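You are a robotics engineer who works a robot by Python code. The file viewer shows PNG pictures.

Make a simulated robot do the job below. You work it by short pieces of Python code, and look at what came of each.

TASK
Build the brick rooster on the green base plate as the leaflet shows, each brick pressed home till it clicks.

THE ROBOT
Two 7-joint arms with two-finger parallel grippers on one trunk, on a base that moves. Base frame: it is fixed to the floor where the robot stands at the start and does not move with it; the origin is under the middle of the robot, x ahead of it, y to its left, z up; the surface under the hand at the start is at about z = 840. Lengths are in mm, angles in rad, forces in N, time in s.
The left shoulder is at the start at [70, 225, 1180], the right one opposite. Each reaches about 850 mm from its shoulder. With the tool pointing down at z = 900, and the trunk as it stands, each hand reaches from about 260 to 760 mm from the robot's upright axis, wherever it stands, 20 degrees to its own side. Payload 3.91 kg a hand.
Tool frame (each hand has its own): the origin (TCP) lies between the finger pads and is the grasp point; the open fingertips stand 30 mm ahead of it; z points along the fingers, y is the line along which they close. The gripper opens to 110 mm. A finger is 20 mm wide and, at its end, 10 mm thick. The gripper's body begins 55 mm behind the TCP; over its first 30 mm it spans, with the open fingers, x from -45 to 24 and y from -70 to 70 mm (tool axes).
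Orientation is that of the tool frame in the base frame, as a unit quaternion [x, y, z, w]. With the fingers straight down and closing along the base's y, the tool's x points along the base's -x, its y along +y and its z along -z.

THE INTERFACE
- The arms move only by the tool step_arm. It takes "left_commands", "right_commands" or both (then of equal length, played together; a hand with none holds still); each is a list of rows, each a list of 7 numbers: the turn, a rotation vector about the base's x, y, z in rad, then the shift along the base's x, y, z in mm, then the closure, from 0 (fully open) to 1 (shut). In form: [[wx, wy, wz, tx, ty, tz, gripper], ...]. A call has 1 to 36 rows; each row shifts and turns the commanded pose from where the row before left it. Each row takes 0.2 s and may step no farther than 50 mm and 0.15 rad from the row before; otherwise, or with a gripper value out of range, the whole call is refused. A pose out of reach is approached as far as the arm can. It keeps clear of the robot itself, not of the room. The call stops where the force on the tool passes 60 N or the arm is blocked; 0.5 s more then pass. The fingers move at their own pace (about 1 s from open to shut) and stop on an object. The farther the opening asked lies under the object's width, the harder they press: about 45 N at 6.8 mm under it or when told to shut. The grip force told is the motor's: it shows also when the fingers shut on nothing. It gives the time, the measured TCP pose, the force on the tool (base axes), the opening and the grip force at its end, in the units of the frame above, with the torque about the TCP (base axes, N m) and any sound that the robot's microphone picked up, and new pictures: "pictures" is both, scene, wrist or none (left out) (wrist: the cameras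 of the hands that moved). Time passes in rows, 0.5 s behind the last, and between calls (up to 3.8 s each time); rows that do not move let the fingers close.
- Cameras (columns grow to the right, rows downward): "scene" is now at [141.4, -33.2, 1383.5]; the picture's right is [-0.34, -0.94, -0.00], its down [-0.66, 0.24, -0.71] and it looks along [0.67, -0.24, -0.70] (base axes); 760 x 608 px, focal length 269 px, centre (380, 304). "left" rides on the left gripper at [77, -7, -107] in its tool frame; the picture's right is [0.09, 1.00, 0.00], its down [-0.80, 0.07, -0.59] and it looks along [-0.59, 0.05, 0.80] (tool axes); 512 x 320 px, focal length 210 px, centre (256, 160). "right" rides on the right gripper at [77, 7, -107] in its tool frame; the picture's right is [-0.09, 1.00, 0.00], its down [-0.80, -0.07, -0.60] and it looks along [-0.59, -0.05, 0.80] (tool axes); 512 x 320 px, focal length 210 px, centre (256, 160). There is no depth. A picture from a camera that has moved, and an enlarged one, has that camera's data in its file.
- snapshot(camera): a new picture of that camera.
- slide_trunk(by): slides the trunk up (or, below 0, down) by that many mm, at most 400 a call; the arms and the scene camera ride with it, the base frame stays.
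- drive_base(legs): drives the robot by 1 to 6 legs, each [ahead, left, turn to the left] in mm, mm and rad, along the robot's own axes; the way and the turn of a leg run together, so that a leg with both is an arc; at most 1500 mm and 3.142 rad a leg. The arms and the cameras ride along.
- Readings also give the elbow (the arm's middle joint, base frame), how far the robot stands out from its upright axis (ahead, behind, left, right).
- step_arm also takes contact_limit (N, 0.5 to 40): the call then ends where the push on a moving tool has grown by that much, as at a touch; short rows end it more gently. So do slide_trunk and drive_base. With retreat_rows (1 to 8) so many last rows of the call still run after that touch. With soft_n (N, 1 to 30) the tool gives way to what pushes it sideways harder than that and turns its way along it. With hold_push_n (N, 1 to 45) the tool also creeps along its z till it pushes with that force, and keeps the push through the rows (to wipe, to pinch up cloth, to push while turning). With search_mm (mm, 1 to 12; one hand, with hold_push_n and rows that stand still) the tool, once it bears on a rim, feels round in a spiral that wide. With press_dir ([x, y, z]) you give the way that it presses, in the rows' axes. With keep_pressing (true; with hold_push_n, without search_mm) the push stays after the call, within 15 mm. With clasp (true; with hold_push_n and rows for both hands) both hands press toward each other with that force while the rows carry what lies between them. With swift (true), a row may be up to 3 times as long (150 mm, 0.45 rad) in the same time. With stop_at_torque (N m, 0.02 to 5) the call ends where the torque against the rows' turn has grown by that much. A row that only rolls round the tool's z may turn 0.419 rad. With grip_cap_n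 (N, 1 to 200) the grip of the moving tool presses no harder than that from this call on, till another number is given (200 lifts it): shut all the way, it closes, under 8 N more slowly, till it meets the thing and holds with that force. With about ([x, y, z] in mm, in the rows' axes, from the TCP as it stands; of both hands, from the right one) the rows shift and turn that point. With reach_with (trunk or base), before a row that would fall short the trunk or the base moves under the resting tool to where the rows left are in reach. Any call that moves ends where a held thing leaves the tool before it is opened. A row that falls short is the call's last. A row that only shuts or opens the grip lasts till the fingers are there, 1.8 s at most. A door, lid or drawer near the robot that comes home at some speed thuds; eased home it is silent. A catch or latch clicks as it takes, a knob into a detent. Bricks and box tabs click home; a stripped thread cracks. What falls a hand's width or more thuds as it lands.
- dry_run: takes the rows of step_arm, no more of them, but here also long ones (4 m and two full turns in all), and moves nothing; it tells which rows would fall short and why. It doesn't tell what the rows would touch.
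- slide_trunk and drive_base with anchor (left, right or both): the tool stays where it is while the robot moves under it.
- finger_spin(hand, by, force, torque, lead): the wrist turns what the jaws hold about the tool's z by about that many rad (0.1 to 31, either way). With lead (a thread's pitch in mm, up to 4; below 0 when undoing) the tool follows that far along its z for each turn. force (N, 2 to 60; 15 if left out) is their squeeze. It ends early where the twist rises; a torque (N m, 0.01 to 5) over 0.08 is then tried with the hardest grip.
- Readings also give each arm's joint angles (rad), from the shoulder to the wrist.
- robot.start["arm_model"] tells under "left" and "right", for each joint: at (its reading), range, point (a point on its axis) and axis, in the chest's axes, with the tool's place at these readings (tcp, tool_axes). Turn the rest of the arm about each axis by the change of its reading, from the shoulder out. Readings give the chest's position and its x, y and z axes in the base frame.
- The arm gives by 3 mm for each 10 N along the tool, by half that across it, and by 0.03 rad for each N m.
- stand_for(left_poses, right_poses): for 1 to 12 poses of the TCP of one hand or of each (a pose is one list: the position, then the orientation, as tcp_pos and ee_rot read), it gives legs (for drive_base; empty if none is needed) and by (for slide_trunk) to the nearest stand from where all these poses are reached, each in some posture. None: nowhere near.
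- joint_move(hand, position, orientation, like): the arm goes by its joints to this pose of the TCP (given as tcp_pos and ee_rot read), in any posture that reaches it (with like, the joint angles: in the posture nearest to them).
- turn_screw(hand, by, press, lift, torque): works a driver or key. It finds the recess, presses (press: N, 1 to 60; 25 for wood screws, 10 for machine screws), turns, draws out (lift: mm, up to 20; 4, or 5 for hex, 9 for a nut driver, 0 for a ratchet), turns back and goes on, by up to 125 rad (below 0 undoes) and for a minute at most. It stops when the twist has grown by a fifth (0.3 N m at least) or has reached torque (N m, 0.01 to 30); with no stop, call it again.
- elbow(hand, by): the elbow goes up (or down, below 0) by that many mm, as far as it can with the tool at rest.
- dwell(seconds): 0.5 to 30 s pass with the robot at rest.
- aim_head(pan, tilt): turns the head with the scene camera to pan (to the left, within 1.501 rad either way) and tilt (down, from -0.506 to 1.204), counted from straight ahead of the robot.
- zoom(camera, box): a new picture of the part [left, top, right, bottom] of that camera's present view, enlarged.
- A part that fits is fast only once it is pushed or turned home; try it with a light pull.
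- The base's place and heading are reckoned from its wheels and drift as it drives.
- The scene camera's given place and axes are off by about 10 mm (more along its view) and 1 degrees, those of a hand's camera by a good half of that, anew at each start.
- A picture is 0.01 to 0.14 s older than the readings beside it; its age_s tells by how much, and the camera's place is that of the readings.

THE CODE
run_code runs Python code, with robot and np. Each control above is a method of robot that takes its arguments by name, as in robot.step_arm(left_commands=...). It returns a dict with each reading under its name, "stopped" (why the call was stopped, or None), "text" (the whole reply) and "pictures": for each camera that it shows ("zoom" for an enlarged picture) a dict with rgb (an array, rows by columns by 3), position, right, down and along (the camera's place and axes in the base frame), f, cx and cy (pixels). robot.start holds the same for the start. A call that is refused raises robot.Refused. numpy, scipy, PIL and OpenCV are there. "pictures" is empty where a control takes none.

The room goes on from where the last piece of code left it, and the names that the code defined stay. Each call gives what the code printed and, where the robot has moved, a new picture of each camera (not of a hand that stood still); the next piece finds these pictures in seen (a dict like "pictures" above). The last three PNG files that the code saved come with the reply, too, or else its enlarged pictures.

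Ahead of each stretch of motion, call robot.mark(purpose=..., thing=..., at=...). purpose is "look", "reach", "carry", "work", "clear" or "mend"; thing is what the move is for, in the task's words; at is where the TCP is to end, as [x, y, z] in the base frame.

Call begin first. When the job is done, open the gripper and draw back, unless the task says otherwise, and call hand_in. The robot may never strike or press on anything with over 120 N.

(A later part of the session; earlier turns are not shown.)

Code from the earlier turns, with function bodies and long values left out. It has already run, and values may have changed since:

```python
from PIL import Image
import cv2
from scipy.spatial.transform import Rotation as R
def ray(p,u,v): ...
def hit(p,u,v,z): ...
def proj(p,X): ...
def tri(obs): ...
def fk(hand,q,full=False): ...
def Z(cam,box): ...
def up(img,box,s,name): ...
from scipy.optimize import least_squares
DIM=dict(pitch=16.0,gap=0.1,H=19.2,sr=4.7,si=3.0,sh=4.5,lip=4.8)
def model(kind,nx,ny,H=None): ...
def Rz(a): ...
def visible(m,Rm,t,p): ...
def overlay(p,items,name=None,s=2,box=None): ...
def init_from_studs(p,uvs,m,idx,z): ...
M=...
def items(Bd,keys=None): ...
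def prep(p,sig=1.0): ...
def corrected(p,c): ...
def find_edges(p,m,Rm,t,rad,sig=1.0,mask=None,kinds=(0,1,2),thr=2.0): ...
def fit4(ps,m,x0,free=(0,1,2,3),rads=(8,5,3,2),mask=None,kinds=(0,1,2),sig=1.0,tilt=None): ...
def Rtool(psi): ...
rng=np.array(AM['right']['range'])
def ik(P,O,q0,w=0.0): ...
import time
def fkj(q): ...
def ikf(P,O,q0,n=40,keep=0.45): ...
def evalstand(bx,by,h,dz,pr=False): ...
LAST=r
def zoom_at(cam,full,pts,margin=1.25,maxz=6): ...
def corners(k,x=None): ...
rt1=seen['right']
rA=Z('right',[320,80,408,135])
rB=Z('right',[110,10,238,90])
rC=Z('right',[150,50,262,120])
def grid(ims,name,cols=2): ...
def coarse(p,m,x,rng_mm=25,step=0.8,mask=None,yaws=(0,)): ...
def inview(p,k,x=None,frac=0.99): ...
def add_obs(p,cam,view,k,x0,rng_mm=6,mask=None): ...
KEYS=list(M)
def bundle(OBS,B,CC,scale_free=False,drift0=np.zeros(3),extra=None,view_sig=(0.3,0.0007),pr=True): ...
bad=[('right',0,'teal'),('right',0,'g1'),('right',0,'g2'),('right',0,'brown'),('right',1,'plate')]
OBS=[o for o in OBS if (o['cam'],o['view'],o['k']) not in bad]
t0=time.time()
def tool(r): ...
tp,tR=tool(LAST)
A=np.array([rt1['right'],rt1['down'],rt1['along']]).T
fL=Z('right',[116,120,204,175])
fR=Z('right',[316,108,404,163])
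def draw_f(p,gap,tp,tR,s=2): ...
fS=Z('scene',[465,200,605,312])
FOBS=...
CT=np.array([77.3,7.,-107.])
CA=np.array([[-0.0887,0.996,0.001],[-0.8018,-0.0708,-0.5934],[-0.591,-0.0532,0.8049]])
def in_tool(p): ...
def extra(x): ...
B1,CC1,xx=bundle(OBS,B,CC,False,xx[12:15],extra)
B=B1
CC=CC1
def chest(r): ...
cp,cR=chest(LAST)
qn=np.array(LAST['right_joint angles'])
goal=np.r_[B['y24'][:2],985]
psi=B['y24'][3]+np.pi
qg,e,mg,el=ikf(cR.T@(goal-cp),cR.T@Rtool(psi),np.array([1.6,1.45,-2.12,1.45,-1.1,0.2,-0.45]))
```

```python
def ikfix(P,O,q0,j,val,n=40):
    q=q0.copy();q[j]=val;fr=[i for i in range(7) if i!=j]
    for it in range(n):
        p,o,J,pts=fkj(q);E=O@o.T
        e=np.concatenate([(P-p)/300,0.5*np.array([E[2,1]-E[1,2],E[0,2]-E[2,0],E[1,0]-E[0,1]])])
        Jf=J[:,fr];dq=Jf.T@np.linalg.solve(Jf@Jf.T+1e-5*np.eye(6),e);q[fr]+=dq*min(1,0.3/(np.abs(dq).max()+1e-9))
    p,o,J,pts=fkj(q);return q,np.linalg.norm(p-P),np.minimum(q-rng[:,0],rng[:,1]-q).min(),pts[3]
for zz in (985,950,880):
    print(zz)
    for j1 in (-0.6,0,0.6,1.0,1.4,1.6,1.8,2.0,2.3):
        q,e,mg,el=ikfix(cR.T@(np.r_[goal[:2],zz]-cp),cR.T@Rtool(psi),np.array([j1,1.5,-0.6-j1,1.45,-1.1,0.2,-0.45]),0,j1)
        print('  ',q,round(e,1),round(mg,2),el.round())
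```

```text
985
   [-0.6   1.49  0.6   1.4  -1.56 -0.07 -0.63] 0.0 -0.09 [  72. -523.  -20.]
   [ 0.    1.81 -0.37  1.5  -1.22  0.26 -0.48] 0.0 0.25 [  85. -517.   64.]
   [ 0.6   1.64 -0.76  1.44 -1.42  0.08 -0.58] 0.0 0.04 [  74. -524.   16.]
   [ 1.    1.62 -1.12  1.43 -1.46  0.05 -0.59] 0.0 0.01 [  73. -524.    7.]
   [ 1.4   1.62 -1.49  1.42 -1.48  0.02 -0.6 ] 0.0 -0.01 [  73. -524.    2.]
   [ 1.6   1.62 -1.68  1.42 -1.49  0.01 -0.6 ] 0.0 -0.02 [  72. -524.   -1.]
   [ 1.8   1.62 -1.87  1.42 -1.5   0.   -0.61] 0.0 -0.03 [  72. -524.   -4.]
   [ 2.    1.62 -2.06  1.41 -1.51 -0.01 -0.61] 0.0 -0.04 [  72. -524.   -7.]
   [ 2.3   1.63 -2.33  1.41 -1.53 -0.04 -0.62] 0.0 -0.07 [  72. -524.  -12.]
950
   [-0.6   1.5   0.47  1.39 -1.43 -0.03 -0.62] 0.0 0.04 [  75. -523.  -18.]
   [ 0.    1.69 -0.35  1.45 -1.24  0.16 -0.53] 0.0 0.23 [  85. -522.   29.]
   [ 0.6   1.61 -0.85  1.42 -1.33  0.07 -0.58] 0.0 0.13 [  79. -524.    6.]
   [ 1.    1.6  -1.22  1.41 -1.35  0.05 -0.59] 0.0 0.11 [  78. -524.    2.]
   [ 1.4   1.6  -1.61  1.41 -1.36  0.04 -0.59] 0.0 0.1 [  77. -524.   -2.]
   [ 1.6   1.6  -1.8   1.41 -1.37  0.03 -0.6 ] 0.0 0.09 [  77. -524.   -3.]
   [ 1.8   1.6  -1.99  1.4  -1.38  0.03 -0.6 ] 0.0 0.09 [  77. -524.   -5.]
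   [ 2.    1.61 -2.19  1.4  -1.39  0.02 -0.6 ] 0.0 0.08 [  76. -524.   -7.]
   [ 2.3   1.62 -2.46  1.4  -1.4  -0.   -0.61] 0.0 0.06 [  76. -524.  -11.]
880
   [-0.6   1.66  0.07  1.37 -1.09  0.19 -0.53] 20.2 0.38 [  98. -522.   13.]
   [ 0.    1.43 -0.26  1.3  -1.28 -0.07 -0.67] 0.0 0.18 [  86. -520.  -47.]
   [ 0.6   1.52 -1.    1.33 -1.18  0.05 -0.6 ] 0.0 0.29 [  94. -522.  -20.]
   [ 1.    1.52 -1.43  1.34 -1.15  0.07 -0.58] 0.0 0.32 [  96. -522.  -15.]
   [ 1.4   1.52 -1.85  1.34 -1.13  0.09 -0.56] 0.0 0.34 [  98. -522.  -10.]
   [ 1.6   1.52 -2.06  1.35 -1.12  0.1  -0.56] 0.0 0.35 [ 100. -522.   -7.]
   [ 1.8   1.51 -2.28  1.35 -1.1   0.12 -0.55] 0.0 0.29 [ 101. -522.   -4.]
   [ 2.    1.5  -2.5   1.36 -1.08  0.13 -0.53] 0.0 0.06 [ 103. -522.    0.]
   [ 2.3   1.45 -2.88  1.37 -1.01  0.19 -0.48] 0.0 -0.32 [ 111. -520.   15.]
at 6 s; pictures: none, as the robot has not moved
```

```python
goal=np.array([690,-420,990.]);psi=np.radians(115)
for j1 in (1.4,1.6,1.8,1.9,2.0,2.1,2.2):
    q,e,mg,el=ikfix(cR.T@(goal-cp),cR.T@Rtool(psi),np.array([j1,1.3,-0.4-j1,1.6,-1.3,0.2,0]),0,j1)
    print('  ',q,round(e,1),round(mg,2),el.round())
qg=ikfix(cR.T@(goal-cp),cR.T@Rtool(psi),np.array([1.9,1.3,-2.2,1.6,-1.3,0.2,0]),0,1.9)[0]
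for s in np.linspace(0,1,9):
    p_,o_,_,pts=fkj(qn+(qg-qn)*s);print(cR@p_+cp,cR@o_[:,2],cR@pts[3]+cp)
```

```text
[ 1.4   1.55 -1.46  1.67 -1.51 -0.01  0.04] 0.0 -0.04 [  92. -523.   -1.]
   [ 1.6   1.55 -1.67  1.67 -1.5  -0.01  0.04] 0.0 -0.04 [  92. -523.   -0.]
   [ 1.8   1.55 -1.87  1.68 -1.5  -0.    0.04] 0.0 -0.03 [  92. -523.    1.]
   [ 1.9   1.55 -1.97  1.68 -1.5   0.    0.04] 0.0 -0.03 [  92. -523.    2.]
   [ 2.    1.55 -2.07  1.68 -1.5   0.    0.04] 0.0 -0.03 [  92. -523.    2.]
   [ 2.1   1.55 -2.18  1.68 -1.49  0.    0.04] 0.0 -0.03 [  92. -523.    3.]
   [ 2.2   1.55 -2.28  1.68 -1.49  0.01  0.04] 0.0 -0.02 [  92. -523.    4.]
[ 629.57 -264.17 1265.13] [ 0. -0. -1.] [ 383.96 -434.39 1505.25]
[ 643.62 -344.93 1262.41] [ 0.09  0.06 -0.99] [ 349.22 -476.75 1477.64]
[ 645.03 -409.95 1234.81] [ 0.14  0.12 -0.98] [ 326.09 -511.16 1438.43]
[ 643.23 -450.27 1187.67] [ 0.15  0.18 -0.97] [ 317.01 -536.04 1393.37]
[ 644.22 -464.16 1131.58] [ 0.13  0.22 -0.97] [ 322.31 -550.85 1348.81]
[ 649.86 -457.03 1077.49] [ 0.09  0.24 -0.97] [ 340.22 -556.12 1310.81]
[ 659.63 -439.4  1033.36] [ 0.04  0.21 -0.98] [ 367.14 -553.34 1284.26]
[ 672.91 -423.48 1003.43] [ 0.01  0.13 -0.99] [ 398.25 -544.66 1272.21]
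[ 689.99 -419.98  990.  ] [ 0.  0. -1.] [ 428.2  -532.56 1275.61]
at 6 s; pictures: none, as the robot has not moved
```

```python
goal=np.r_[B['y24'][:2],950];psi=B['y24'][3]+np.pi
qg,e,mg,el=ikfix(cR.T@(goal-cp),cR.T@Rtool(psi),np.array([1.6,1.6,-1.8,1.41,-1.37,0.03,-0.6]),0,1.6)
print(qg,e,mg,min((cR@fkj(qn+(qg-qn)*s)[0]+cp)[2] for s in np.linspace(0,1,30)))
robot.mark(purpose="reach",thing="yellow 2x4 brick",at=[float(goal[0]),float(goal[1]),876.])
LAST=robot.joint_move(hand='right',position=goal.tolist(),orientation=R.from_matrix(Rtool(psi)).as_quat().tolist(),like=qg.tolist())
print(LAST['text'])
```

```text
[ 1.6   1.6  -1.8   1.41 -1.37  0.03 -0.6 ] 1.3923737144427707e-13 0.09498708695890112 950.0036514380107
t: 10.4
left_tcp_pos: [396.5, 292.8, 1200.5]
left_ee_rot: [-0.586, 0.811, 0.001, -0.001]
left_ft_force: [1.2, -0.4, -0.3]
left_ft_torque: [-0.04, 0.0, 0.01]
left_finger_gap: 109.9
left_grasp_force: 0.0
left_joint angles: [2.934, 0.934, -2.416, 2.232, -1.477, 0.754, -2.81]
left_elbow: [118.1, 396.5, 1450.8]
right_tcp_pos: [694.0, -517.5, 949.9]
right_ee_rot: [0.918, -0.396, 0.0, 0.0]
right_ft_force: [0.1, -0.1, -0.9]
right_ft_torque: [0.01, -0.02, 0.02]
right_finger_gap: 110.1
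right_grasp_force: 0.0
right_joint angles: [1.134, 1.618, -1.337, 1.438, -1.368, 0.047, -0.579]
right_elbow: [408.0, -543.8, 1274.5]
trunk travel left (down, up): [-770.0, 170.0]
robot x, y, heading: [159.2, -76.9, 0.353]
stands out: [420.0, 265.0, 534.0, 701.0]
chest position: [160.1, -76.2, 1269.7]
chest axes: [[0.9387, 0.3447, -0.0025], [-0.3447, 0.9387, 0.0012], [0.0028, -0.0002, 1.0]]
head pan, tilt: [-0.346, 0.777]
at 10 s; pictures: scene, right
```

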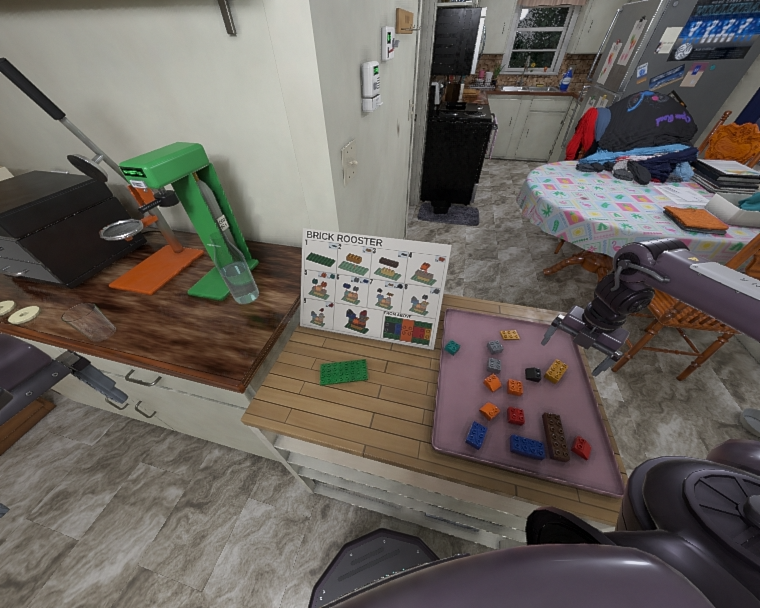

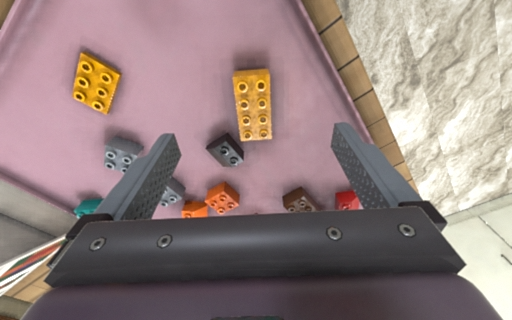

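```python
rt2=seen['right'];cf=corrected(rt2,CC['right'])
P2={k:zoom_at('right',cf,corners(k),1.3) for k in ('y24','black','yp','o22')}
ims=[]
for k,p in P2.items():
    pc=corrected(p,CC['right']);x=coarse(pc,M[k],B[k].copy(),6,0.4);x,e,n=fit4([pc],M[k],x,rads=(6,4,2.5))
    print(k,x[:3],x[:3]-B[k][:3],round(np.degrees(x[3]-B[k][3]),2),round(e,2),p['f']);p['x']=x
    ims.append(overlay(pc,[(M[k],Rz(x[3]),x[:3])],s=2))
grid(ims,'o1.png')
```

```text
y24 [ 692.01 -515.81  843.43] [-2.03  1.77  5.53] -0.07 0.31 673.1
black [ 682.25 -450.3   840.61] [-3.08  3.26  2.71] 0.53 0.48 1121.9
yp [ 819.59 -435.79  842.29] [-2.39  1.72  4.38] 0.05 0.46 747.9
o22 [ 642.52 -387.88  840.87] [-3.18  3.62  2.97] 0.0 0.26 1223.9
at 10 s; pictures: none, as the robot has not moved
```

```python
grid(ims,'o3.png')
def fitdims(plist,names,kind_of):
    """plist: (pc,key,x). frees named dims + own poses"""
    d0=np.array([DIM[n] if n in DIM else 6.4 for n in names]);E=[]
    for pc,k,x in plist:
        E.append(find_edges(pc,M[k],Rz(x[3]),x[:3],3.5))
    def res(y):
        old=dict(DIM);Hp=6.4
        for n,v in zip(names,y):
            if n=='Hp': Hp=v
            else: DIM[n]=v
        out=[]
        for j,((pc,k,x),(i,q,n,w)) in enumerate(zip(plist,E)):
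            kd,nx,ny,thin=kind_of[k];m=model(kd,nx,ny,Hp if thin else None)
            if len(m['P'])!=len(M[k]['P']): m=None
            xx_=y[len(names)+4*j:len(names)+4*j+4]
            if m is None: out.append(np.full(len(i),5.));continue
            out.append(((proj(pc,m['P'][i]@Rz(xx_[3]).T+xx_[:3])-q)*n).sum(1)*w)
        DIM.update(old);return np.concatenate(out)
    s=least_squares(res,np.r_[d0,np.concatenate([x for _,_,x in plist])],loss='cauchy',f_scale=0.6,x_scale='jac',max_nfev=30)
    return dict(zip(names,s.x[:len(names)].round(2))),s.x[len(names):].reshape(-1,4)
KO=dict(plate=('b',8,4,1),y24=('b',4,2,0),brown=('b',6,2,0),os1=('slope',2,2,0),os2=('slope',2,2,0),teal=('b',2,2,0),o22=('b',2,2,0),b23=('b',3,2,0),g1=('b',2,2,0),g2=('b',2,2,0),black=('slope',2,2,0),yp=('b',3,2,1),rs=('slope',2,2,0),r22=('b',2,2,0),b24=('b',4,2,0))
print(fitdims([(corrected(p,CC['right']),k,p['x']) for k,p in P2.items()],['H','Hp','sr','si','sh','gap','lip'],KO))
```

```text
({'H': np.float64(19.3), 'Hp': np.float64(6.0), 'sr': np.float64(4.63), 'si': np.float64(2.92), 'sh': np.float64(4.25), 'gap': np.float64(0.09), 'lip': np.float64(6.72)}, array([[ 692.01, -515.83,  843.53,   -0.81],
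       [ 682.26, -450.31,  840.74,    1.28],
       [ 819.64, -435.69,  842.66,   -1.51],
       [ 642.54, -387.92,  840.95,   -0.27]]))
at 10 s; pictures: none, as the robot has not moved
```

View /workdir/runs/start0/o3.png

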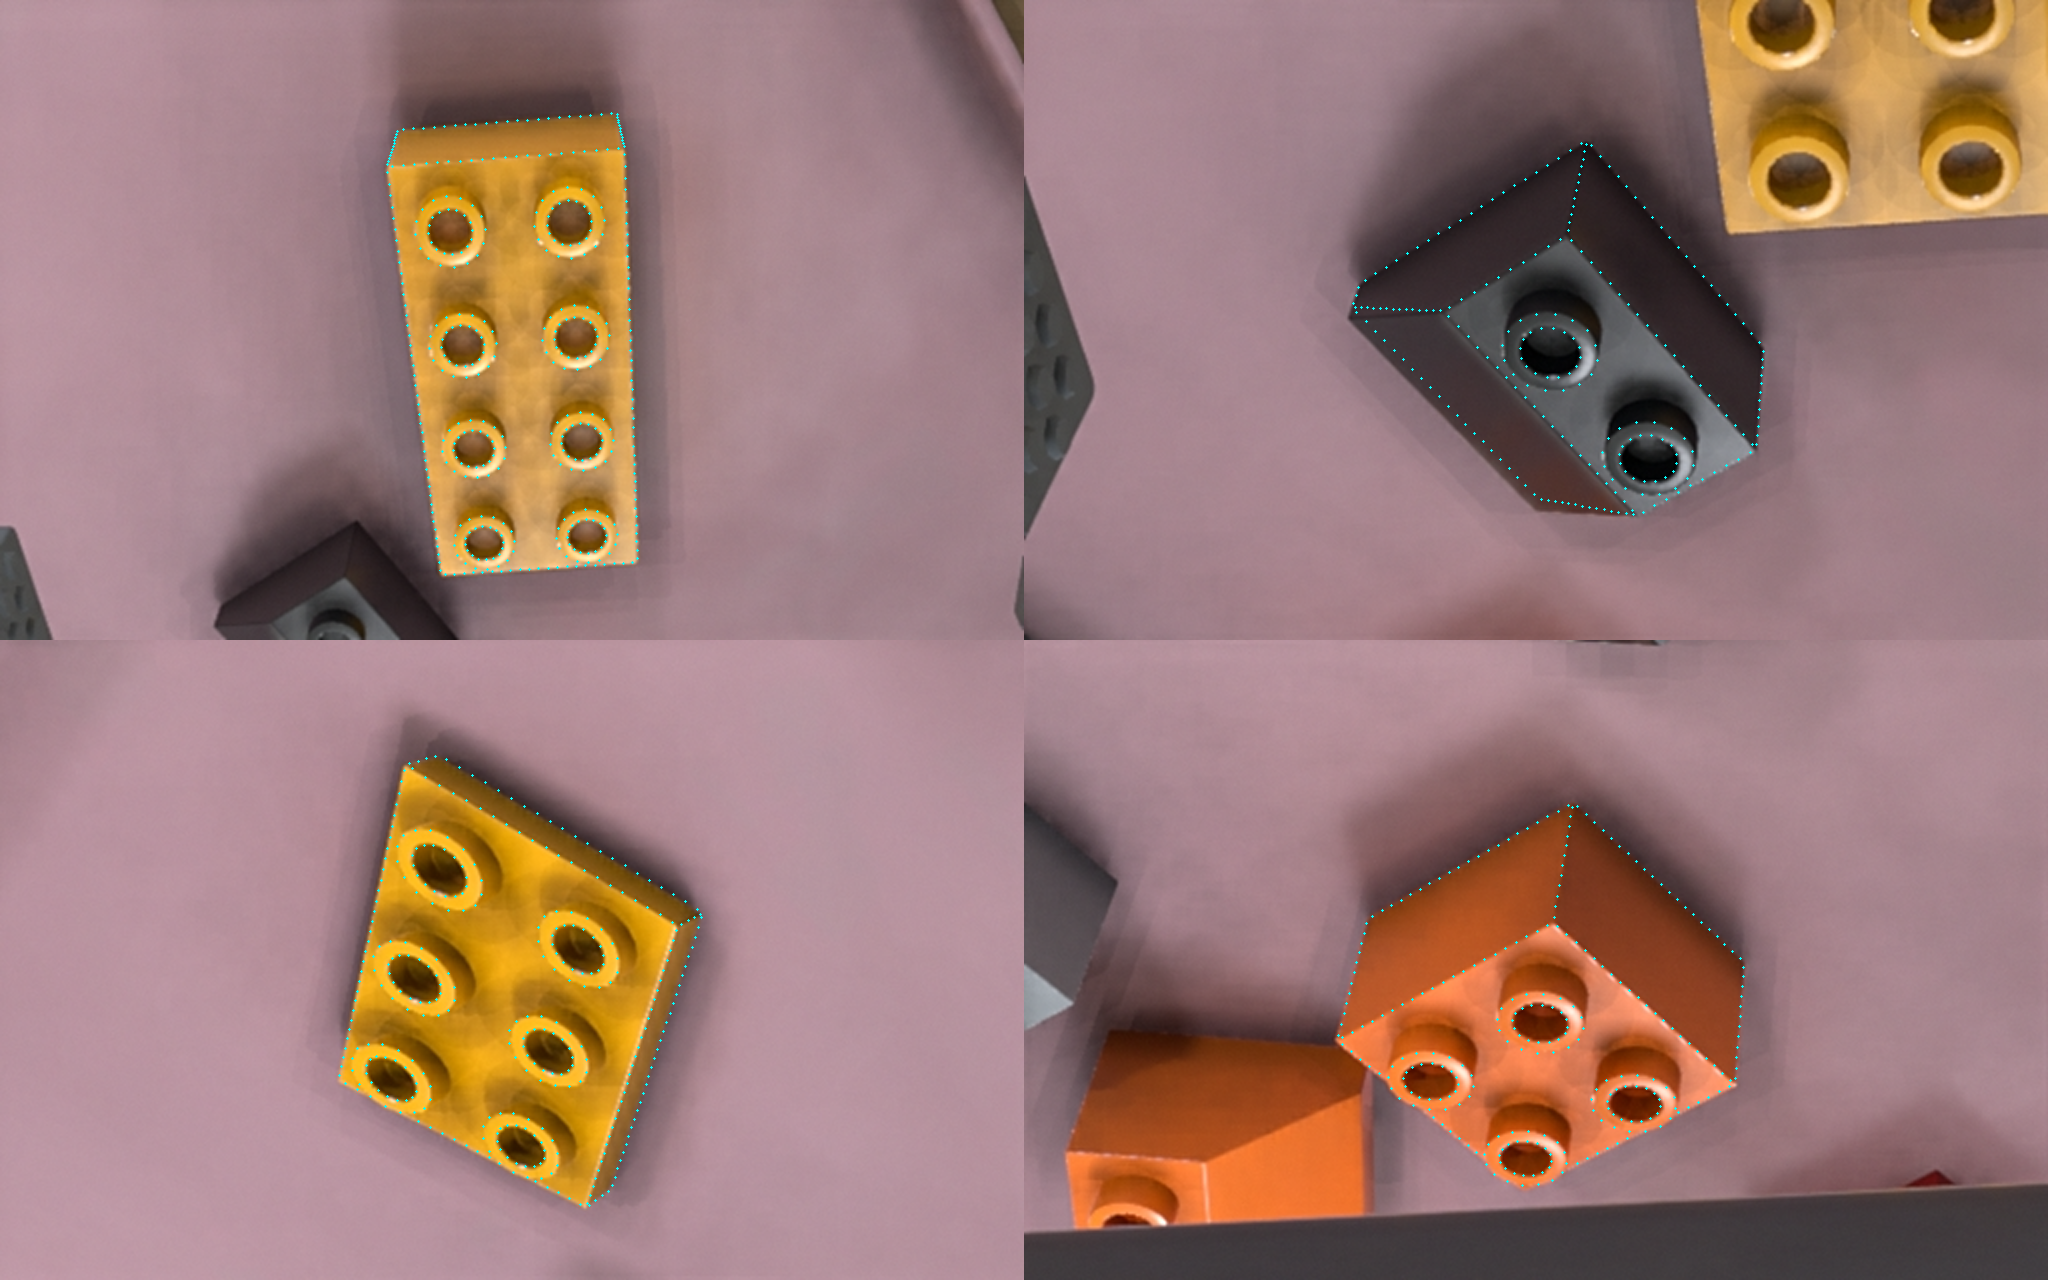

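```python
tp,tR=tool(LAST)
A=np.array([rt2['right'],rt2['down'],rt2['along']]).T
print('cam in tool',tR.T@(rt2['position']-tp));np.set_printoptions(precision=4);print((tR.T@A).T);np.set_printoptions(precision=2)
DIM.update(sr=4.65,si=2.95,sh=4.4,lip=6.6)
M={k:model(v[0],v[1],v[2],6.0 if v[3] else None) for k,v in KO.items()}
old=OBS;OBS=[]
def readd(o):
    x,e,n=fit4([o['p']],M[o['k']],o['x'],rads=(3,2))
    x6,e,n=fit4([o['p']],M[o['k']],np.r_[x,0,0],free=(0,1,2,3,4,5),rads=(2,))
    Rm=R.from_rotvec([x6[4],x6[5],0]).as_matrix()@Rz(x6[3]);i,q,nn,w=find_edges(o['p'],M[o['k']],Rm,x6[:3],2.0)
    OBS.append(dict(o,i=i,q=q,n=nn,w=w,x=x));return e
for o in old: readd(o)
for k,p in P2.items():
    x=coarse(p,M[k],p['x'].copy(),8,0.5);x,e,n=fit4([p],M[k],x,rads=(8,5,3));print(k,readd(dict(p=p,cam='right',view=2,k=k,x=x)))
t0=time.time()
B1,CC1,xx=bundle(OBS,B,CC,False,xx[12:15],extra,view_sig=(0.6,0.002));print(xx[18:20],extra(xx),time.time()-t0)
for k,v in B1.items(): print(k,v[:3],round(np.degrees(v[3]),1))
print(xx[20+45:].reshape(-1,6)*[57.3,57.3,57.3,1,1,1])
def perobs(Bd,x):
    views=sorted({(o['cam'],o['view']) for o in OBS});nb=65
    for o in OBS:
        j=views.index((o['cam'],o['view']));p=corrected(o['p'],(x[0:6] if o['cam']=='scene' else x[6:12])+x[nb+6*j:nb+6*j+6]);b=Bd[o['k']]
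        W=M[o['k']]['P'][o['i']]@Rz(b[3]).T+b[:3]
        if o['view']==0: W=(W-[80,-40,0])@Rz(x[14]).T+[80+x[12],-40+x[13],0]
        print(o['cam'][0],o['view'],o['k'],round(float(np.median(np.abs(((proj(p,W)-o['q'])*o['n']).sum(1)))),2),end=' | ')
perobs(B1,xx)
```

```text
cam in tool [  77.54    7.72 -107.5 ]
[[-0.0852  0.9965  0.002 ]
 [-0.8012 -0.0674 -0.5947]
 [-0.5923 -0.0522  0.804 ]]
y24 0.22689452749941663
black 0.4254311150195979
yp 0.23428745361824782
o22 0.3008340572879874
cost 485.2 scene [-0.25 -0.74  0.16] [ -0.34 -16.66 -15.21] right [ 0.07  0.8  -0.3 ] [-0.62 -4.3   3.67] sd [0.08 0.13 0.15] [0.45 0.36 1.16]
drift [ 2.47 -1.3 ] -0.11902246035109824 ztray 841.63±1.13 zplate 841.90±1.14 scale 1.0000±0.0001
[ 1.37 -0.3 ] [-0.02  0.82  0.46  1.07 -0.5  -0.67 -0.26 -0.63] 41.08068561553955
plate [689.04  55.37 841.9 ] -82.2
y24 [ 692.66 -517.26  841.63] -46.7
brown [ 526.84 -442.09  841.63] -12.0
os1 [ 583.9  -310.31  841.63] 35.2
os2 [ 656.92 -339.1   841.63] -147.7
teal [ 769.34 -253.72  841.63] -44.2
o22 [ 644.5  -391.18  841.63] -15.5
b23 [ 526.92 -265.07  841.63] -32.4
g1 [ 709.35 -356.58  841.63] -17.2
g2 [ 771.11 -377.18  841.63] 13.3
black [ 683.82 -453.17  841.63] 73.1
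yp [ 820.92 -437.63  841.63] -86.7
rs [ 502.64 -490.52  841.63] -129.8
r22 [ 571.26 -368.61  841.63] -12.6
b24 [ 502.97 -369.87  841.63] -105.0
[[-0.05 -0.03 -0.09  0.21  0.34 -0.95]
 [-0.07  0.03  0.08  0.05  0.72 -0.85]
 [ 0.17  0.09  0.07 -0.01 -1.53  1.54]
 [-0.02 -0.01  0.02  0.11 -0.1   0.21]
 [ 0.02 -0.01 -0.02 -0.11  0.01 -0.23]]
s 0 plate 0.3 | s 0 brown 0.3 | s 0 b23 0.27 | s 0 b24 0.31 | s 0 r22 0.28 | s 0 rs 0.25 | s 0 os1 0.21 | s 0 os2 0.19 | s 0 o22 0.29 | s 0 g1 0.3 | s 0 black 0.33 | s 0 yp 0.28 | s 0 g2 0.21 | s 0 g1 0.27 | s 0 teal 0.3 | s 0 black 0.34 | s 0 y24 0.43 | s 0 os2 0.2 | s 0 o22 0.3 | r 0 rs 0.27 | r 0 b24 0.32 | r 0 r22 0.39 | r 0 y24 0.36 | r 0 black 0.54 | r 0 o22 0.49 | r 0 os2 0.33 | r 0 b23 0.32 | r 0 os1 0.34 | s 1 plate 2.16 | s 1 yp 0.31 | s 1 g2 0.21 | s 1 g1 0.23 | s 1 teal 0.33 | s 1 black 0.37 | s 1 y24 0.35 | s 1 os2 0.27 | s 1 o22 0.24 | s 1 brown 0.3 | s 1 b23 0.32 | s 1 b24 0.3 | s 1 r22 0.24 | s 1 rs 0.26 | s 1 os1 0.29 | r 1 y24 0.37 | r 1 black 0.33 | r 1 o22 0.32 | r 1 os2 0.41 | r 1 g1 0.35 | r 1 g2 0.27 | r 1 yp 0.38 | r 1 teal 0.26 | r 1 plate 1.04 | r 2 y24 0.51 | r 2 black 0.46 | r 2 yp 0.3 | r 2 o22 0.41 |
at 10 s; pictures: none, as the robot has not moved
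```

```python
ims=[]
for o in OBS:
    if o['k']=='plate':
        print(o['cam'],o['view'],o['x'],len(o['i']))
        im=cv2.resize(o['p']['rgb'],None,fx=1.3 if o['cam']=='scene' else 1.9,fy=1.3 if o['cam']=='scene' else 1.9);s=1.3 if o['cam']=='scene' else 1.9
        for u,v in o['q']*s: cv2.circle(im,(int(u),int(v)),1,(255,255,0),-1)
        ims.append(im)
grid(ims,'o4.png')
```

```text
scene 0 [692.05  42.16 818.21  -1.43] 1312
scene 1 [693.61  44.59 819.08  -1.43] 1356
right 1 [695.01  50.58 842.3   -1.44] 924
at 10 s; pictures: o4.png
```

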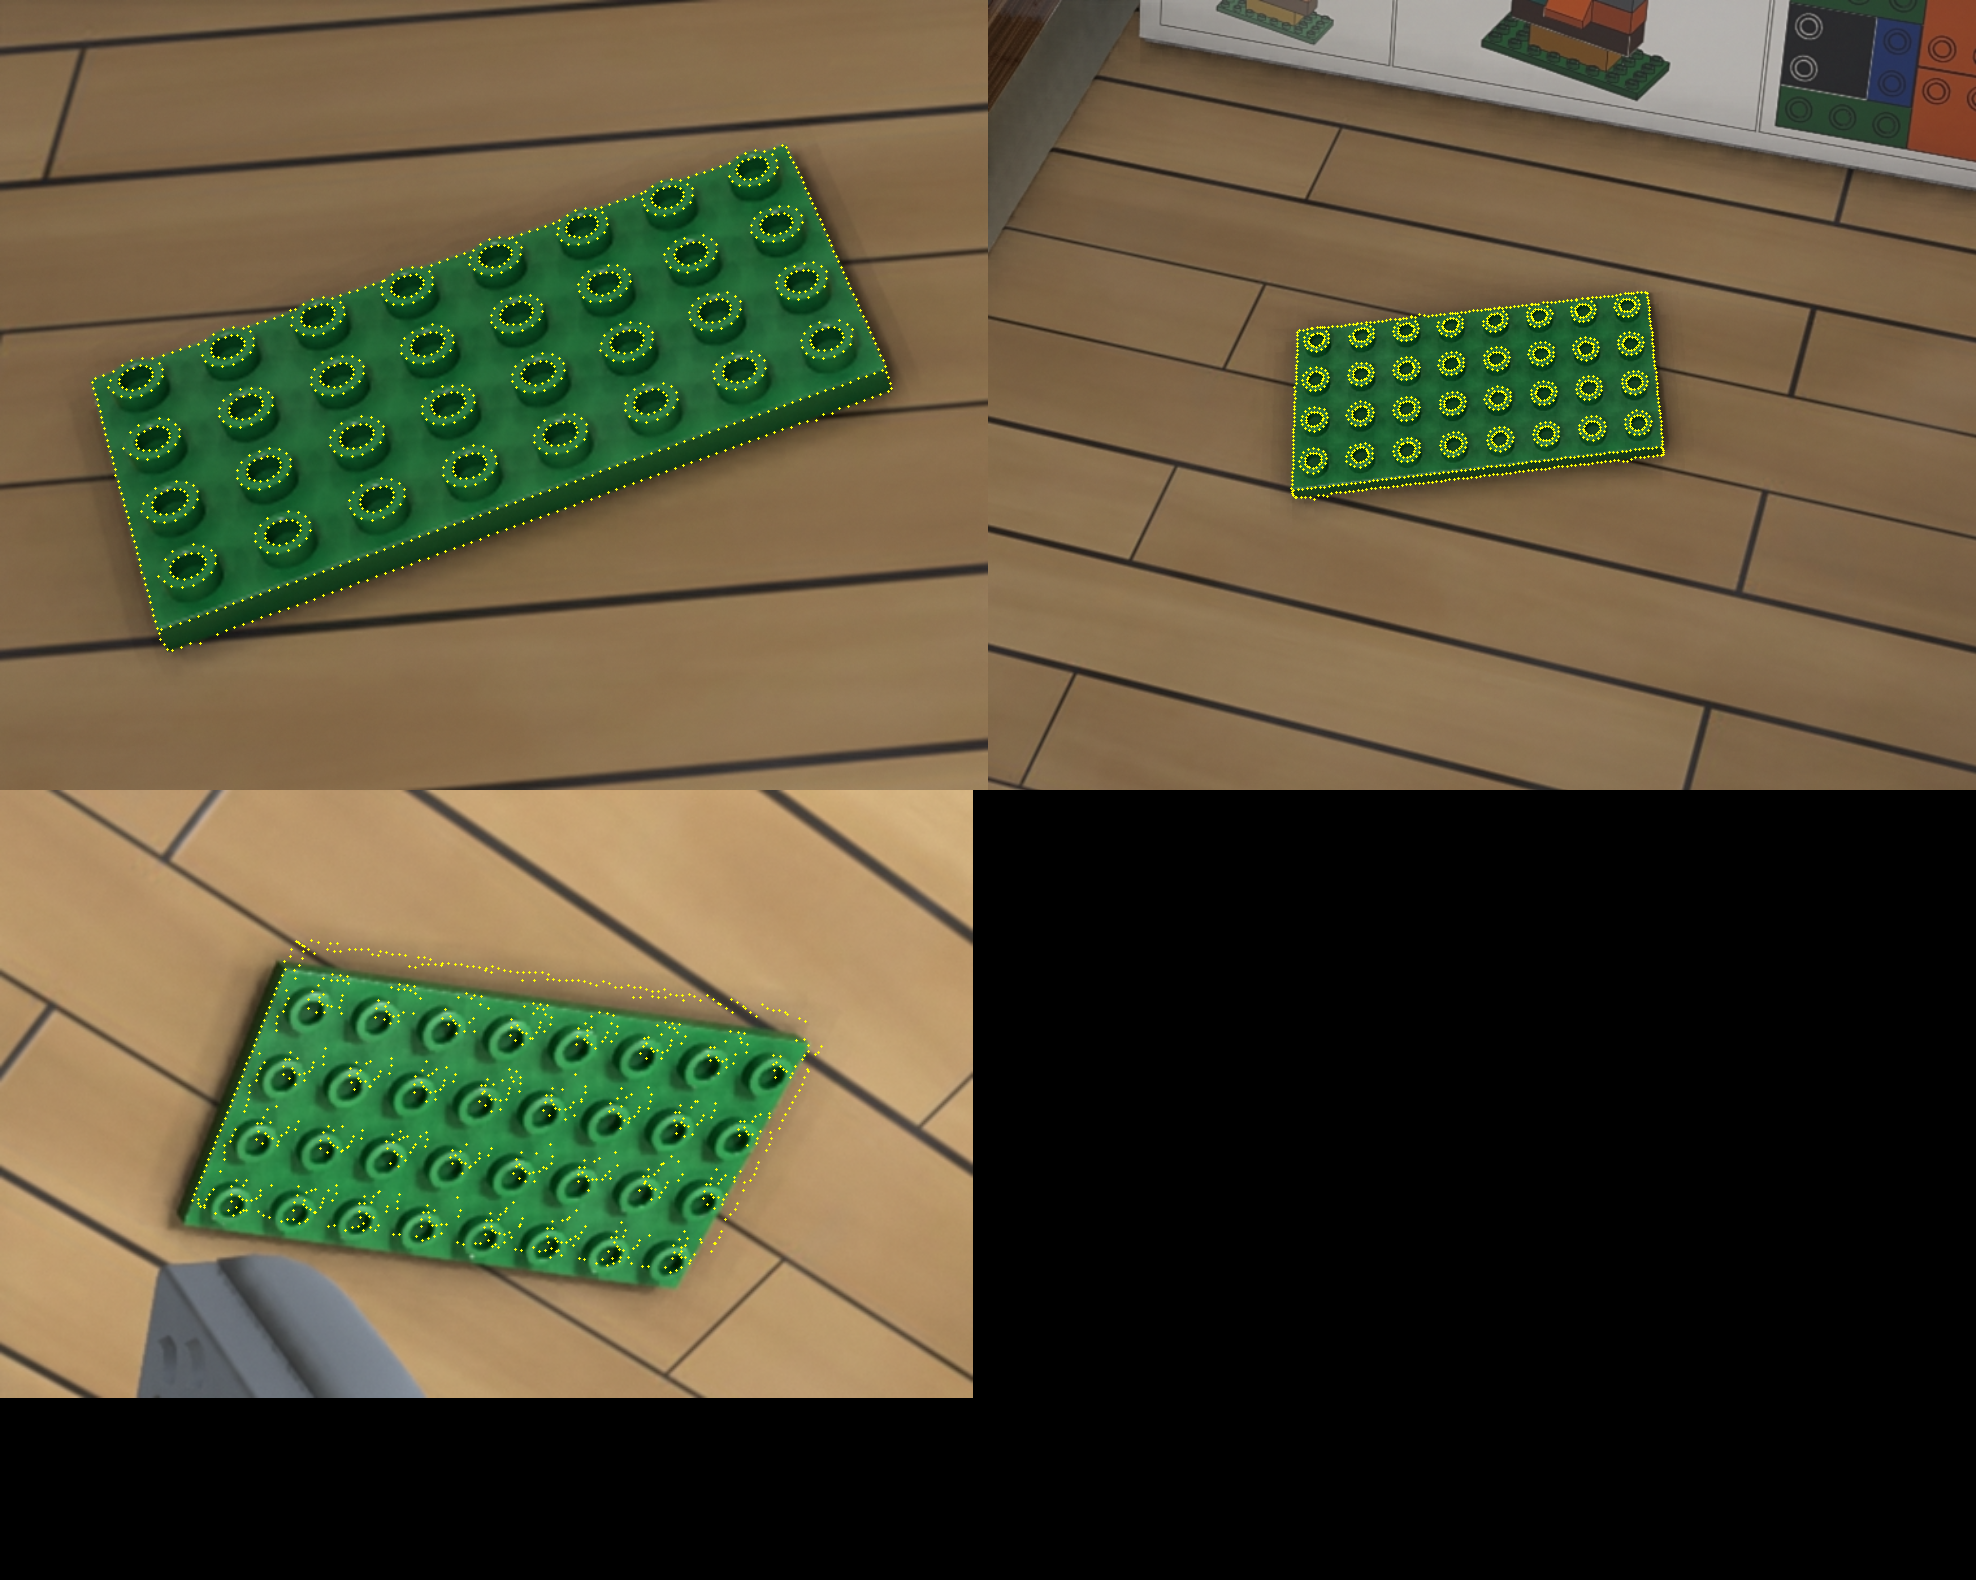

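```python
OBS=[o for o in OBS if not(o['cam']=='right' and o['k']=='plate')]
def add2(p,cam,view,k,x0,rng_mm=5,mask=None,step=0.6):
    pc=corrected(p,CC[cam]);x=coarse(pc,M[k],x0.copy(),rng_mm,step,mask=mask);x,e,n=fit4([pc],M[k],x,rads=(5,3,2),mask=mask)
    x6,e,n=fit4([pc],M[k],np.r_[x,0,0],free=(0,1,2,3,4,5),rads=(2,),mask=mask)
    Rm=R.from_rotvec([x6[4],x6[5],0]).as_matrix()@Rz(x6[3]);i,q,nn,w=find_edges(pc,M[k],Rm,x6[:3],2.0,mask=mask)
    OBS.append(dict(p=p,cam=cam,view=view,k=k,i=i,q=q,n=nn,w=w,x=x));return x,e
B=B1;CC=CC1
print(add2(rA,'right',1,'plate',np.array([692,56,838,B['plate'][3]]),8))
B['plate'][:3]=[692,56,838]
B1,CC1,xx=bundle(OBS,B,CC,False,xx[12:15],extra,view_sig=(0.6,0.002));print(xx[18:20],extra(xx))
for k,v in B1.items(): print(k,v[:3],round(np.degrees(v[3]),1))
print(xx[20+45:].reshape(-1,6)*[57.3,57.3,57.3,1,1,1]);perobs(B1,xx)
```

```text
(array([692.92,  52.38, 839.84,  -1.43]), 0.2860223725394567)
cost 442.1 scene [-0.28 -0.67  0.13] [ -0.33 -16.96 -14.18] right [ 0.08  0.75 -0.38] [-0.38 -4.27  3.58] sd [0.07 0.13 0.15] [0.45 0.36 1.16]
drift [ 1.93 -1.71] -0.0970718051277263 ztray 842.24±1.13 zplate 837.24±1.13 scale 1.0000±0.0001
[ 1.42 -0.3 ] [-0.12  0.68  0.33  0.93 -0.6  -0.53 -0.37 -0.49]
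plate [693.41  54.79 837.24] -82.1
y24 [ 692.49 -517.57  842.24] -46.7
brown [ 526.91 -442.4   842.24] -12.0
os1 [ 583.83 -310.75  842.24] 35.1
os2 [ 656.65 -339.54  842.24] -147.7
teal [ 768.65 -254.22  842.24] -44.1
o22 [ 644.28 -391.57  842.24] -15.5
b23 [ 526.97 -265.54  842.24] -32.4
g1 [ 708.96 -356.98  842.24] -17.2
g2 [ 770.63 -377.53  842.24] 13.4
black [ 683.61 -453.52  842.24] 73.1
yp [ 820.48 -437.94  842.24] -86.7
rs [ 502.72 -490.8   842.24] -129.8
r22 [ 571.23 -368.98  842.24] -12.6
b24 [ 503.06 -370.22  842.24] -105.0
[[-0.02 -0.06 -0.05  0.05  0.62 -0.97]
 [-0.03  0.04 -0.01  0.38  0.45 -0.71]
 [ 0.1   0.13  0.11  0.13 -1.57  1.41]
 [ 0.   -0.   -0.01 -0.01  0.16  0.14]
 [-0.01 -0.02  0.02  0.01 -0.26 -0.15]]
s 0 plate 0.54 | s 0 brown 0.33 | s 0 b23 0.24 | s 0 b24 0.29 | s 0 r22 0.32 | s 0 rs 0.27 | s 0 os1 0.19 | s 0 os2 0.24 | s 0 o22 0.32 | s 0 g1 0.27 | s 0 black 0.37 | s 0 yp 0.3 | s 0 g2 0.22 | s 0 g1 0.26 | s 0 teal 0.34 | s 0 black 0.36 | s 0 y24 0.48 | s 0 os2 0.24 | s 0 o22 0.35 | r 0 rs 0.29 | r 0 b24 0.31 | r 0 r22 0.4 | r 0 y24 0.35 | r 0 black 0.55 | r 0 o22 0.47 | r 0 os2 0.39 | r 0 b23 0.33 | r 0 os1 0.34 | s 1 plate 0.33 | s 1 yp 0.29 | s 1 g2 0.21 | s 1 g1 0.23 | s 1 teal 0.28 | s 1 black 0.38 | s 1 y24 0.38 | s 1 os2 0.22 | s 1 o22 0.26 | s 1 brown 0.29 | s 1 b23 0.31 | s 1 b24 0.27 | s 1 r22 0.26 | s 1 rs 0.29 | s 1 os1 0.26 | r 1 y24 0.38 | r 1 black 0.36 | r 1 o22 0.32 | r 1 os2 0.3 | r 1 g1 0.31 | r 1 g2 0.25 | r 1 yp 0.33 | r 1 teal 0.24 | r 2 y24 0.44 | r 2 black 0.54 | r 2 yp 0.3 | r 2 o22 0.46 | r 1 plate 0.46 |
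at 10 s; pictures: none, as the robot has not moved
```

```python
B=B1;CC=CC1
U_,_,Vt_=np.linalg.svd(CA);CA=U_@Vt_
def tool_of(p):
    A=np.array([p['right'],p['down'],p['along']]).T;U,_,Vt=np.linalg.svd(A);Rt=(U@Vt)@CA
    return np.array(p['position'])-Rt@CT,Rt
def yaw_of(Rt): return np.arctan2(-Rt[0,1],Rt[1,1])
def wrap(a): return (a+np.pi)%(2*np.pi)-np.pi
CMD=np.r_[goal,psi]
def clos(g): return float(np.clip(1-g/110,0,1))
def timed(Q,v=42,w=0.135,ramp=1.5,minrows=1):
    d=np.diff(Q,axis=0);c=np.r_[0,np.cumsum(np.maximum(np.linalg.norm(d[:,:3],axis=1)/v,np.abs(d[:,3])/w))]
    n=max(minrows,int(np.ceil(c[-1]+ramp)))
    sp=np.minimum(1,np.minimum(np.arange(n)+.5,n-np.arange(n)-.5)/max(ramp,.5))
    while (sp/sp.sum()*c[-1]).max()>1.05:
        n+=1;sp=np.minimum(1,np.minimum(np.arange(n)+.5,n-np.arange(n)-.5)/max(ramp,.5))
    s=np.r_[0,np.cumsum(sp)]/sp.sum()*c[-1]
    return np.stack([np.interp(s,c,Q[:,k]) for k in range(4)],1)
def arc(a,b,up=28,h0=25,h1=25,down=10,**kw):
    a=np.array(a,float);b=np.array(b,float);ez=np.array([0,0,1,0.])
    p0=a+up*ez;p3=b+down*ez;t=np.linspace(0,1,200)[:,None]
    C=(1-t)**3*p0+3*(1-t)**2*t*(p0+h0*ez)+3*(1-t)*t*t*(p3+h1*ez)+t**3*p3
    return timed(np.vstack([np.linspace(a,p0,10)[:-1],C,np.linspace(p3,b,10)[1:]])+np.arange(218)[:,None]*1e-9*ez,**kw)
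def line(a,b,**kw): return timed(np.linspace(a,b,50),**kw)
def rows_of(Q,g):
    d=np.diff(Q,axis=0);g=np.broadcast_to(g,len(d))
    return [[0,0,float(x[3]),float(x[0]),float(x[1]),float(x[2]),float(c)] for x,c in zip(d,g)]
def short(r):
    tp,tR=tool(r)
    s='t %.1f tcp %s yaw %.2f tilt %s gap %.1f grip %.0f F %s T %s q %s stop %s'%(r['t'],tp,np.degrees(yaw_of(tR)),np.degrees(tR[:2,2]).round(2),r['right_finger_gap'],r['right_grasp_force'],r['right_ft_force'],r['right_ft_torque'],np.array(r['right_joint angles']),r['stopped'])
    known=('t:','left','right_','trunk','robot x','stands','chest','head','right joints allow')
    ex=[l for l in r['text'].split('\n') if not l.startswith(known)]
    print(s,ex)
def go(rows,**kw):
    global LAST,CMD
    LAST=robot.step_arm(right_commands=rows,**kw);a=np.array(rows)
    CMD=CMD+np.r_[a[:,3:6].sum(0),a[:,2].sum()];short(LAST);return LAST
def see_brick(k,full=None,x0=None,rng_mm=4,name=None,mask=None):
    full=full or robot.snapshot(camera='right')['pictures']['right'];x0=B[k] if x0 is None else x0
    p=zoom_at('right',corrected(full,CC['right']),corners(k,x0),1.35);pc=corrected(p,CC['right'])
    x=coarse(pc,M[k],x0.copy(),rng_mm,0.4,mask=mask);x,e,n=fit4([pc],M[k],x,rads=(6,4,2.5),mask=mask)
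    if name: overlay(pc,[(M[k],Rz(x[3]),x[:3])],name,s=1.5)
    return x,e,p
x,e,p=see_brick('y24',rt2);tq,tR=tool_of(p);print(x,e,tq,np.degrees(yaw_of(tR)),CMD)
PL=B['plate'].copy()
def slot(u,v,z,yaw=0): return np.r_[PL[:3]+Rz(PL[3])@[u*16,v*16,z],PL[3]+yaw]
GH=37.5
pick=np.r_[CMD[:3]+(x[:3]+[0,0,GH]-tq),CMD[3]+wrap(x[3]+np.pi-yaw_of(tR))]
tgt=slot(0,0,6.0);hov=np.r_[tgt[:3]+[0,0,GH+16],PL[3]+np.pi]
rowsA=rows_of(line(CMD,pick,v=25),clos(54));rowsB=rows_of(arc(pick,hov),1)
print(pick,hov,len(rowsA),len(rowsB));print(robot.dry_run(right_commands=rowsA+rowsB)['text'])
```

```text
[ 692.85 -516.95  845.7    -0.82] 0.22734487912652715 [ 693.42 -518.13  950.52] 133.52864239216672 [ 694.04 -517.58  950.      2.33]
[ 693.47 -516.4   882.68    2.32] [693.41  54.79 896.74   1.71] 5 17
every row is in reach
at 10 s; pictures: scene, 052_zoom.png
```

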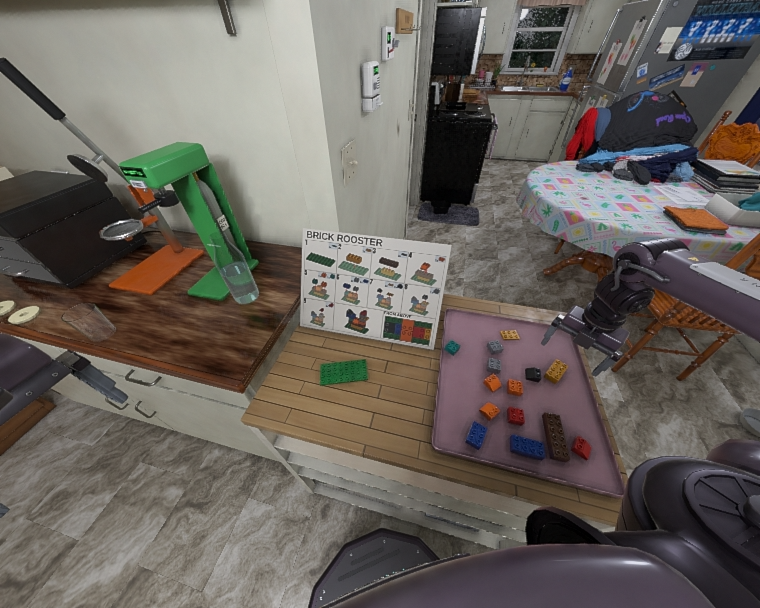

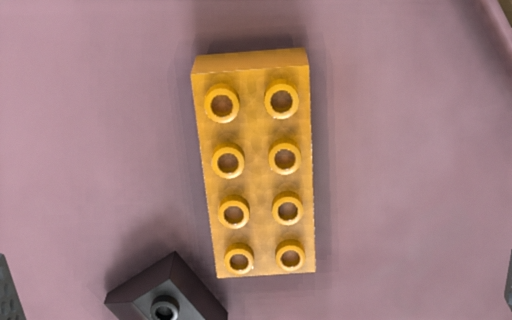

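```python
pick[2]=881.5
robot.mark(purpose="reach",thing="yellow 2x4 brick",at=pick[:3].tolist())
go(rows_of(line(CMD,pick,v=25),clos(54))+[[0,0,0,0,0,0,1]])
rt3=robot.snapshot(camera='right')['pictures']['right']
x,e,p=see_brick('y24',rt3,name='h1.png');tq,tR=tool_of(p);print(x,e,tq,tR.T@(x[:3]-tq),np.degrees(x[3]+np.pi-yaw_of(tR)))
```

```text
t 12.9 tcp [ 693.6 -516.4  881. ] yaw 133.33 tilt [ 0.06 -0.15] gap 30.2 grip 45 F [0.1, 0.1, 0.2] T [0.07, -0.02, 0.03] q [ 1.01  1.55 -1.42  1.38 -1.17  0.06 -0.56] stop None []
[ 693.55 -516.27  845.32   -0.82] 0.28365535880553816 [ 692.92 -515.23  881.14] [ 1.13  0.12 35.82] -0.38190276174260795
at 13 s; pictures: scene, right, h1.png
```

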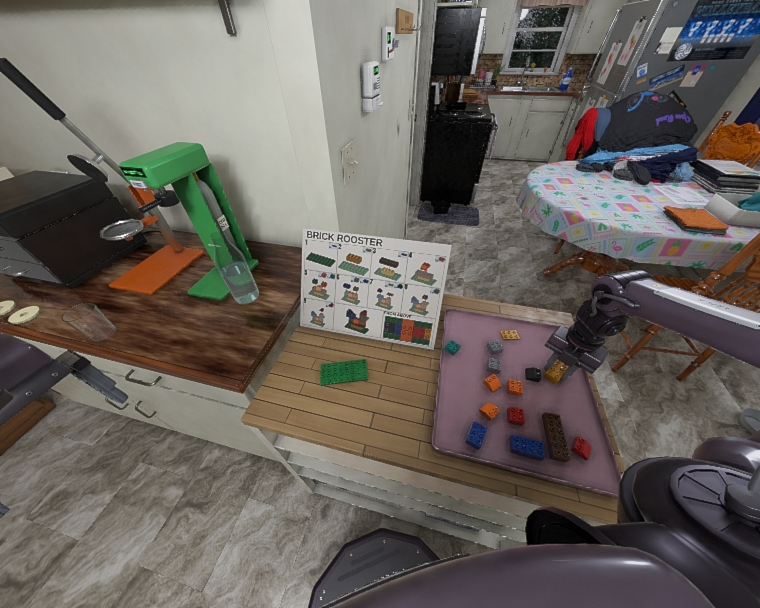

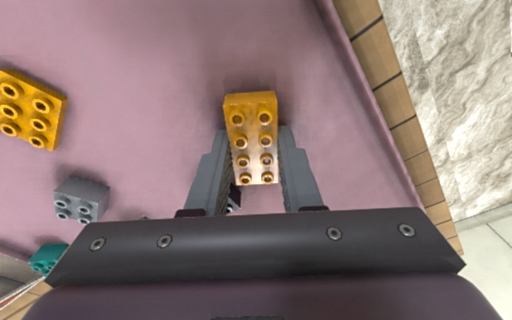

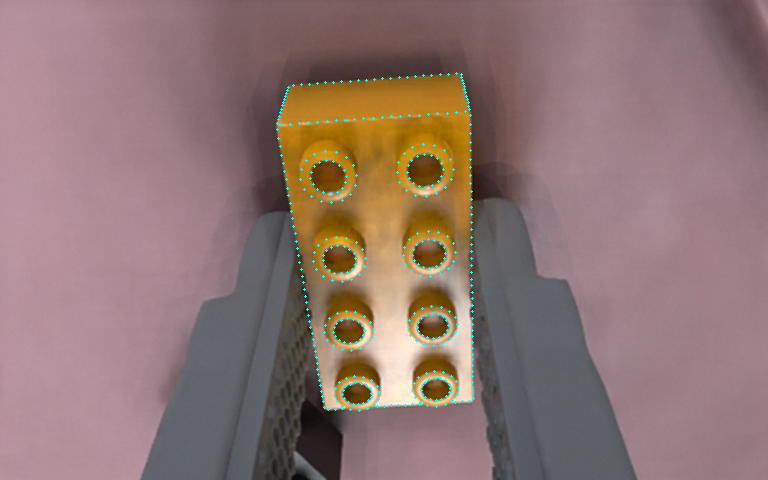

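```python
def from_tool(p,r=None,cc=None):
    tp,tR=tool(r or LAST);q=dict(p);q['position']=tp+tR@CT;q['right'],q['down'],q['along']=CA@tR.T
    return corrected(q,CC['right'] if cc is None else cc)
sc=robot.snapshot(camera='scene')['pictures']['scene']
p=Z('scene',[525,340,605,404]);pc=corrected(p,CC['scene']);tp,tR=tool(LAST)
xs,e,n=fit4([pc],M['y24'],coarse(pc,M['y24'],B['y24'].copy(),3,0.4),free=(0,1,3),rads=(3,2));print(xs,e)
im=draw_f(pc,31.8,tp,tR)
ov=overlay(pc,[(M['y24'],Rz(xs[3]),xs[:3])]);im[(ov==[0,255,255]).all(-1)]=(0,255,255)
Image.fromarray(im[200:1000,200:1300]).save('h2.png')
```

```text
[ 692.23 -518.49  842.24   -0.82] 0.5808527511803651
at 13 s; pictures: h2.png
```

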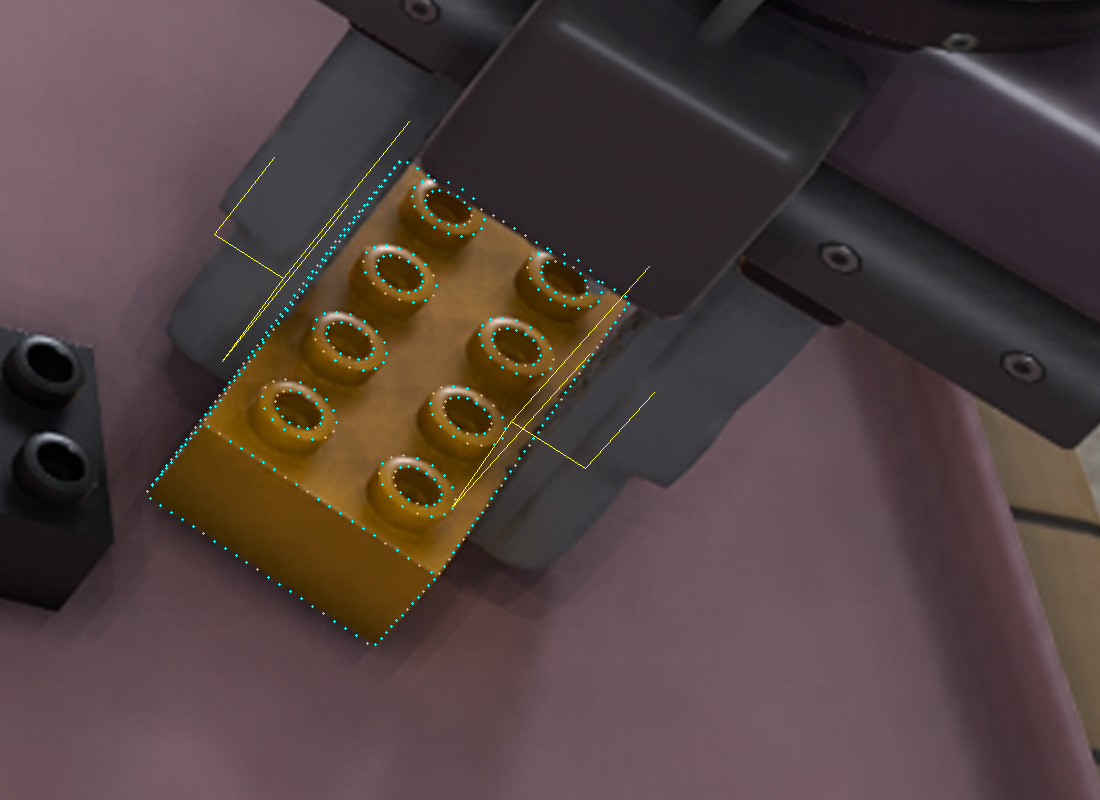

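```python
hov=np.r_[tgt[:3]+[0,0,GH+16],PL[3]+np.pi]
robot.mark(purpose="carry",thing="yellow 2x4 brick onto the green base plate",at=(tgt[:3]+[0,0,GH]).tolist())
go(rows_of(arc(CMD,hov),1));print(CMD)
```

```text
t 17.5 tcp [690.8  52.8 895.6] yaw 97.87 tilt [ 0.09 -0.08] gap 30.2 grip 45 F [0.8, 0.1, -0.5] T [0.02, -0.01, -0.01] q [ 1.54  0.22 -1.92  1.2  -1.23  0.09  1.22] stop None []
[693.41  54.79 896.74   1.71]
at 18 s; pictures: scene, right
```

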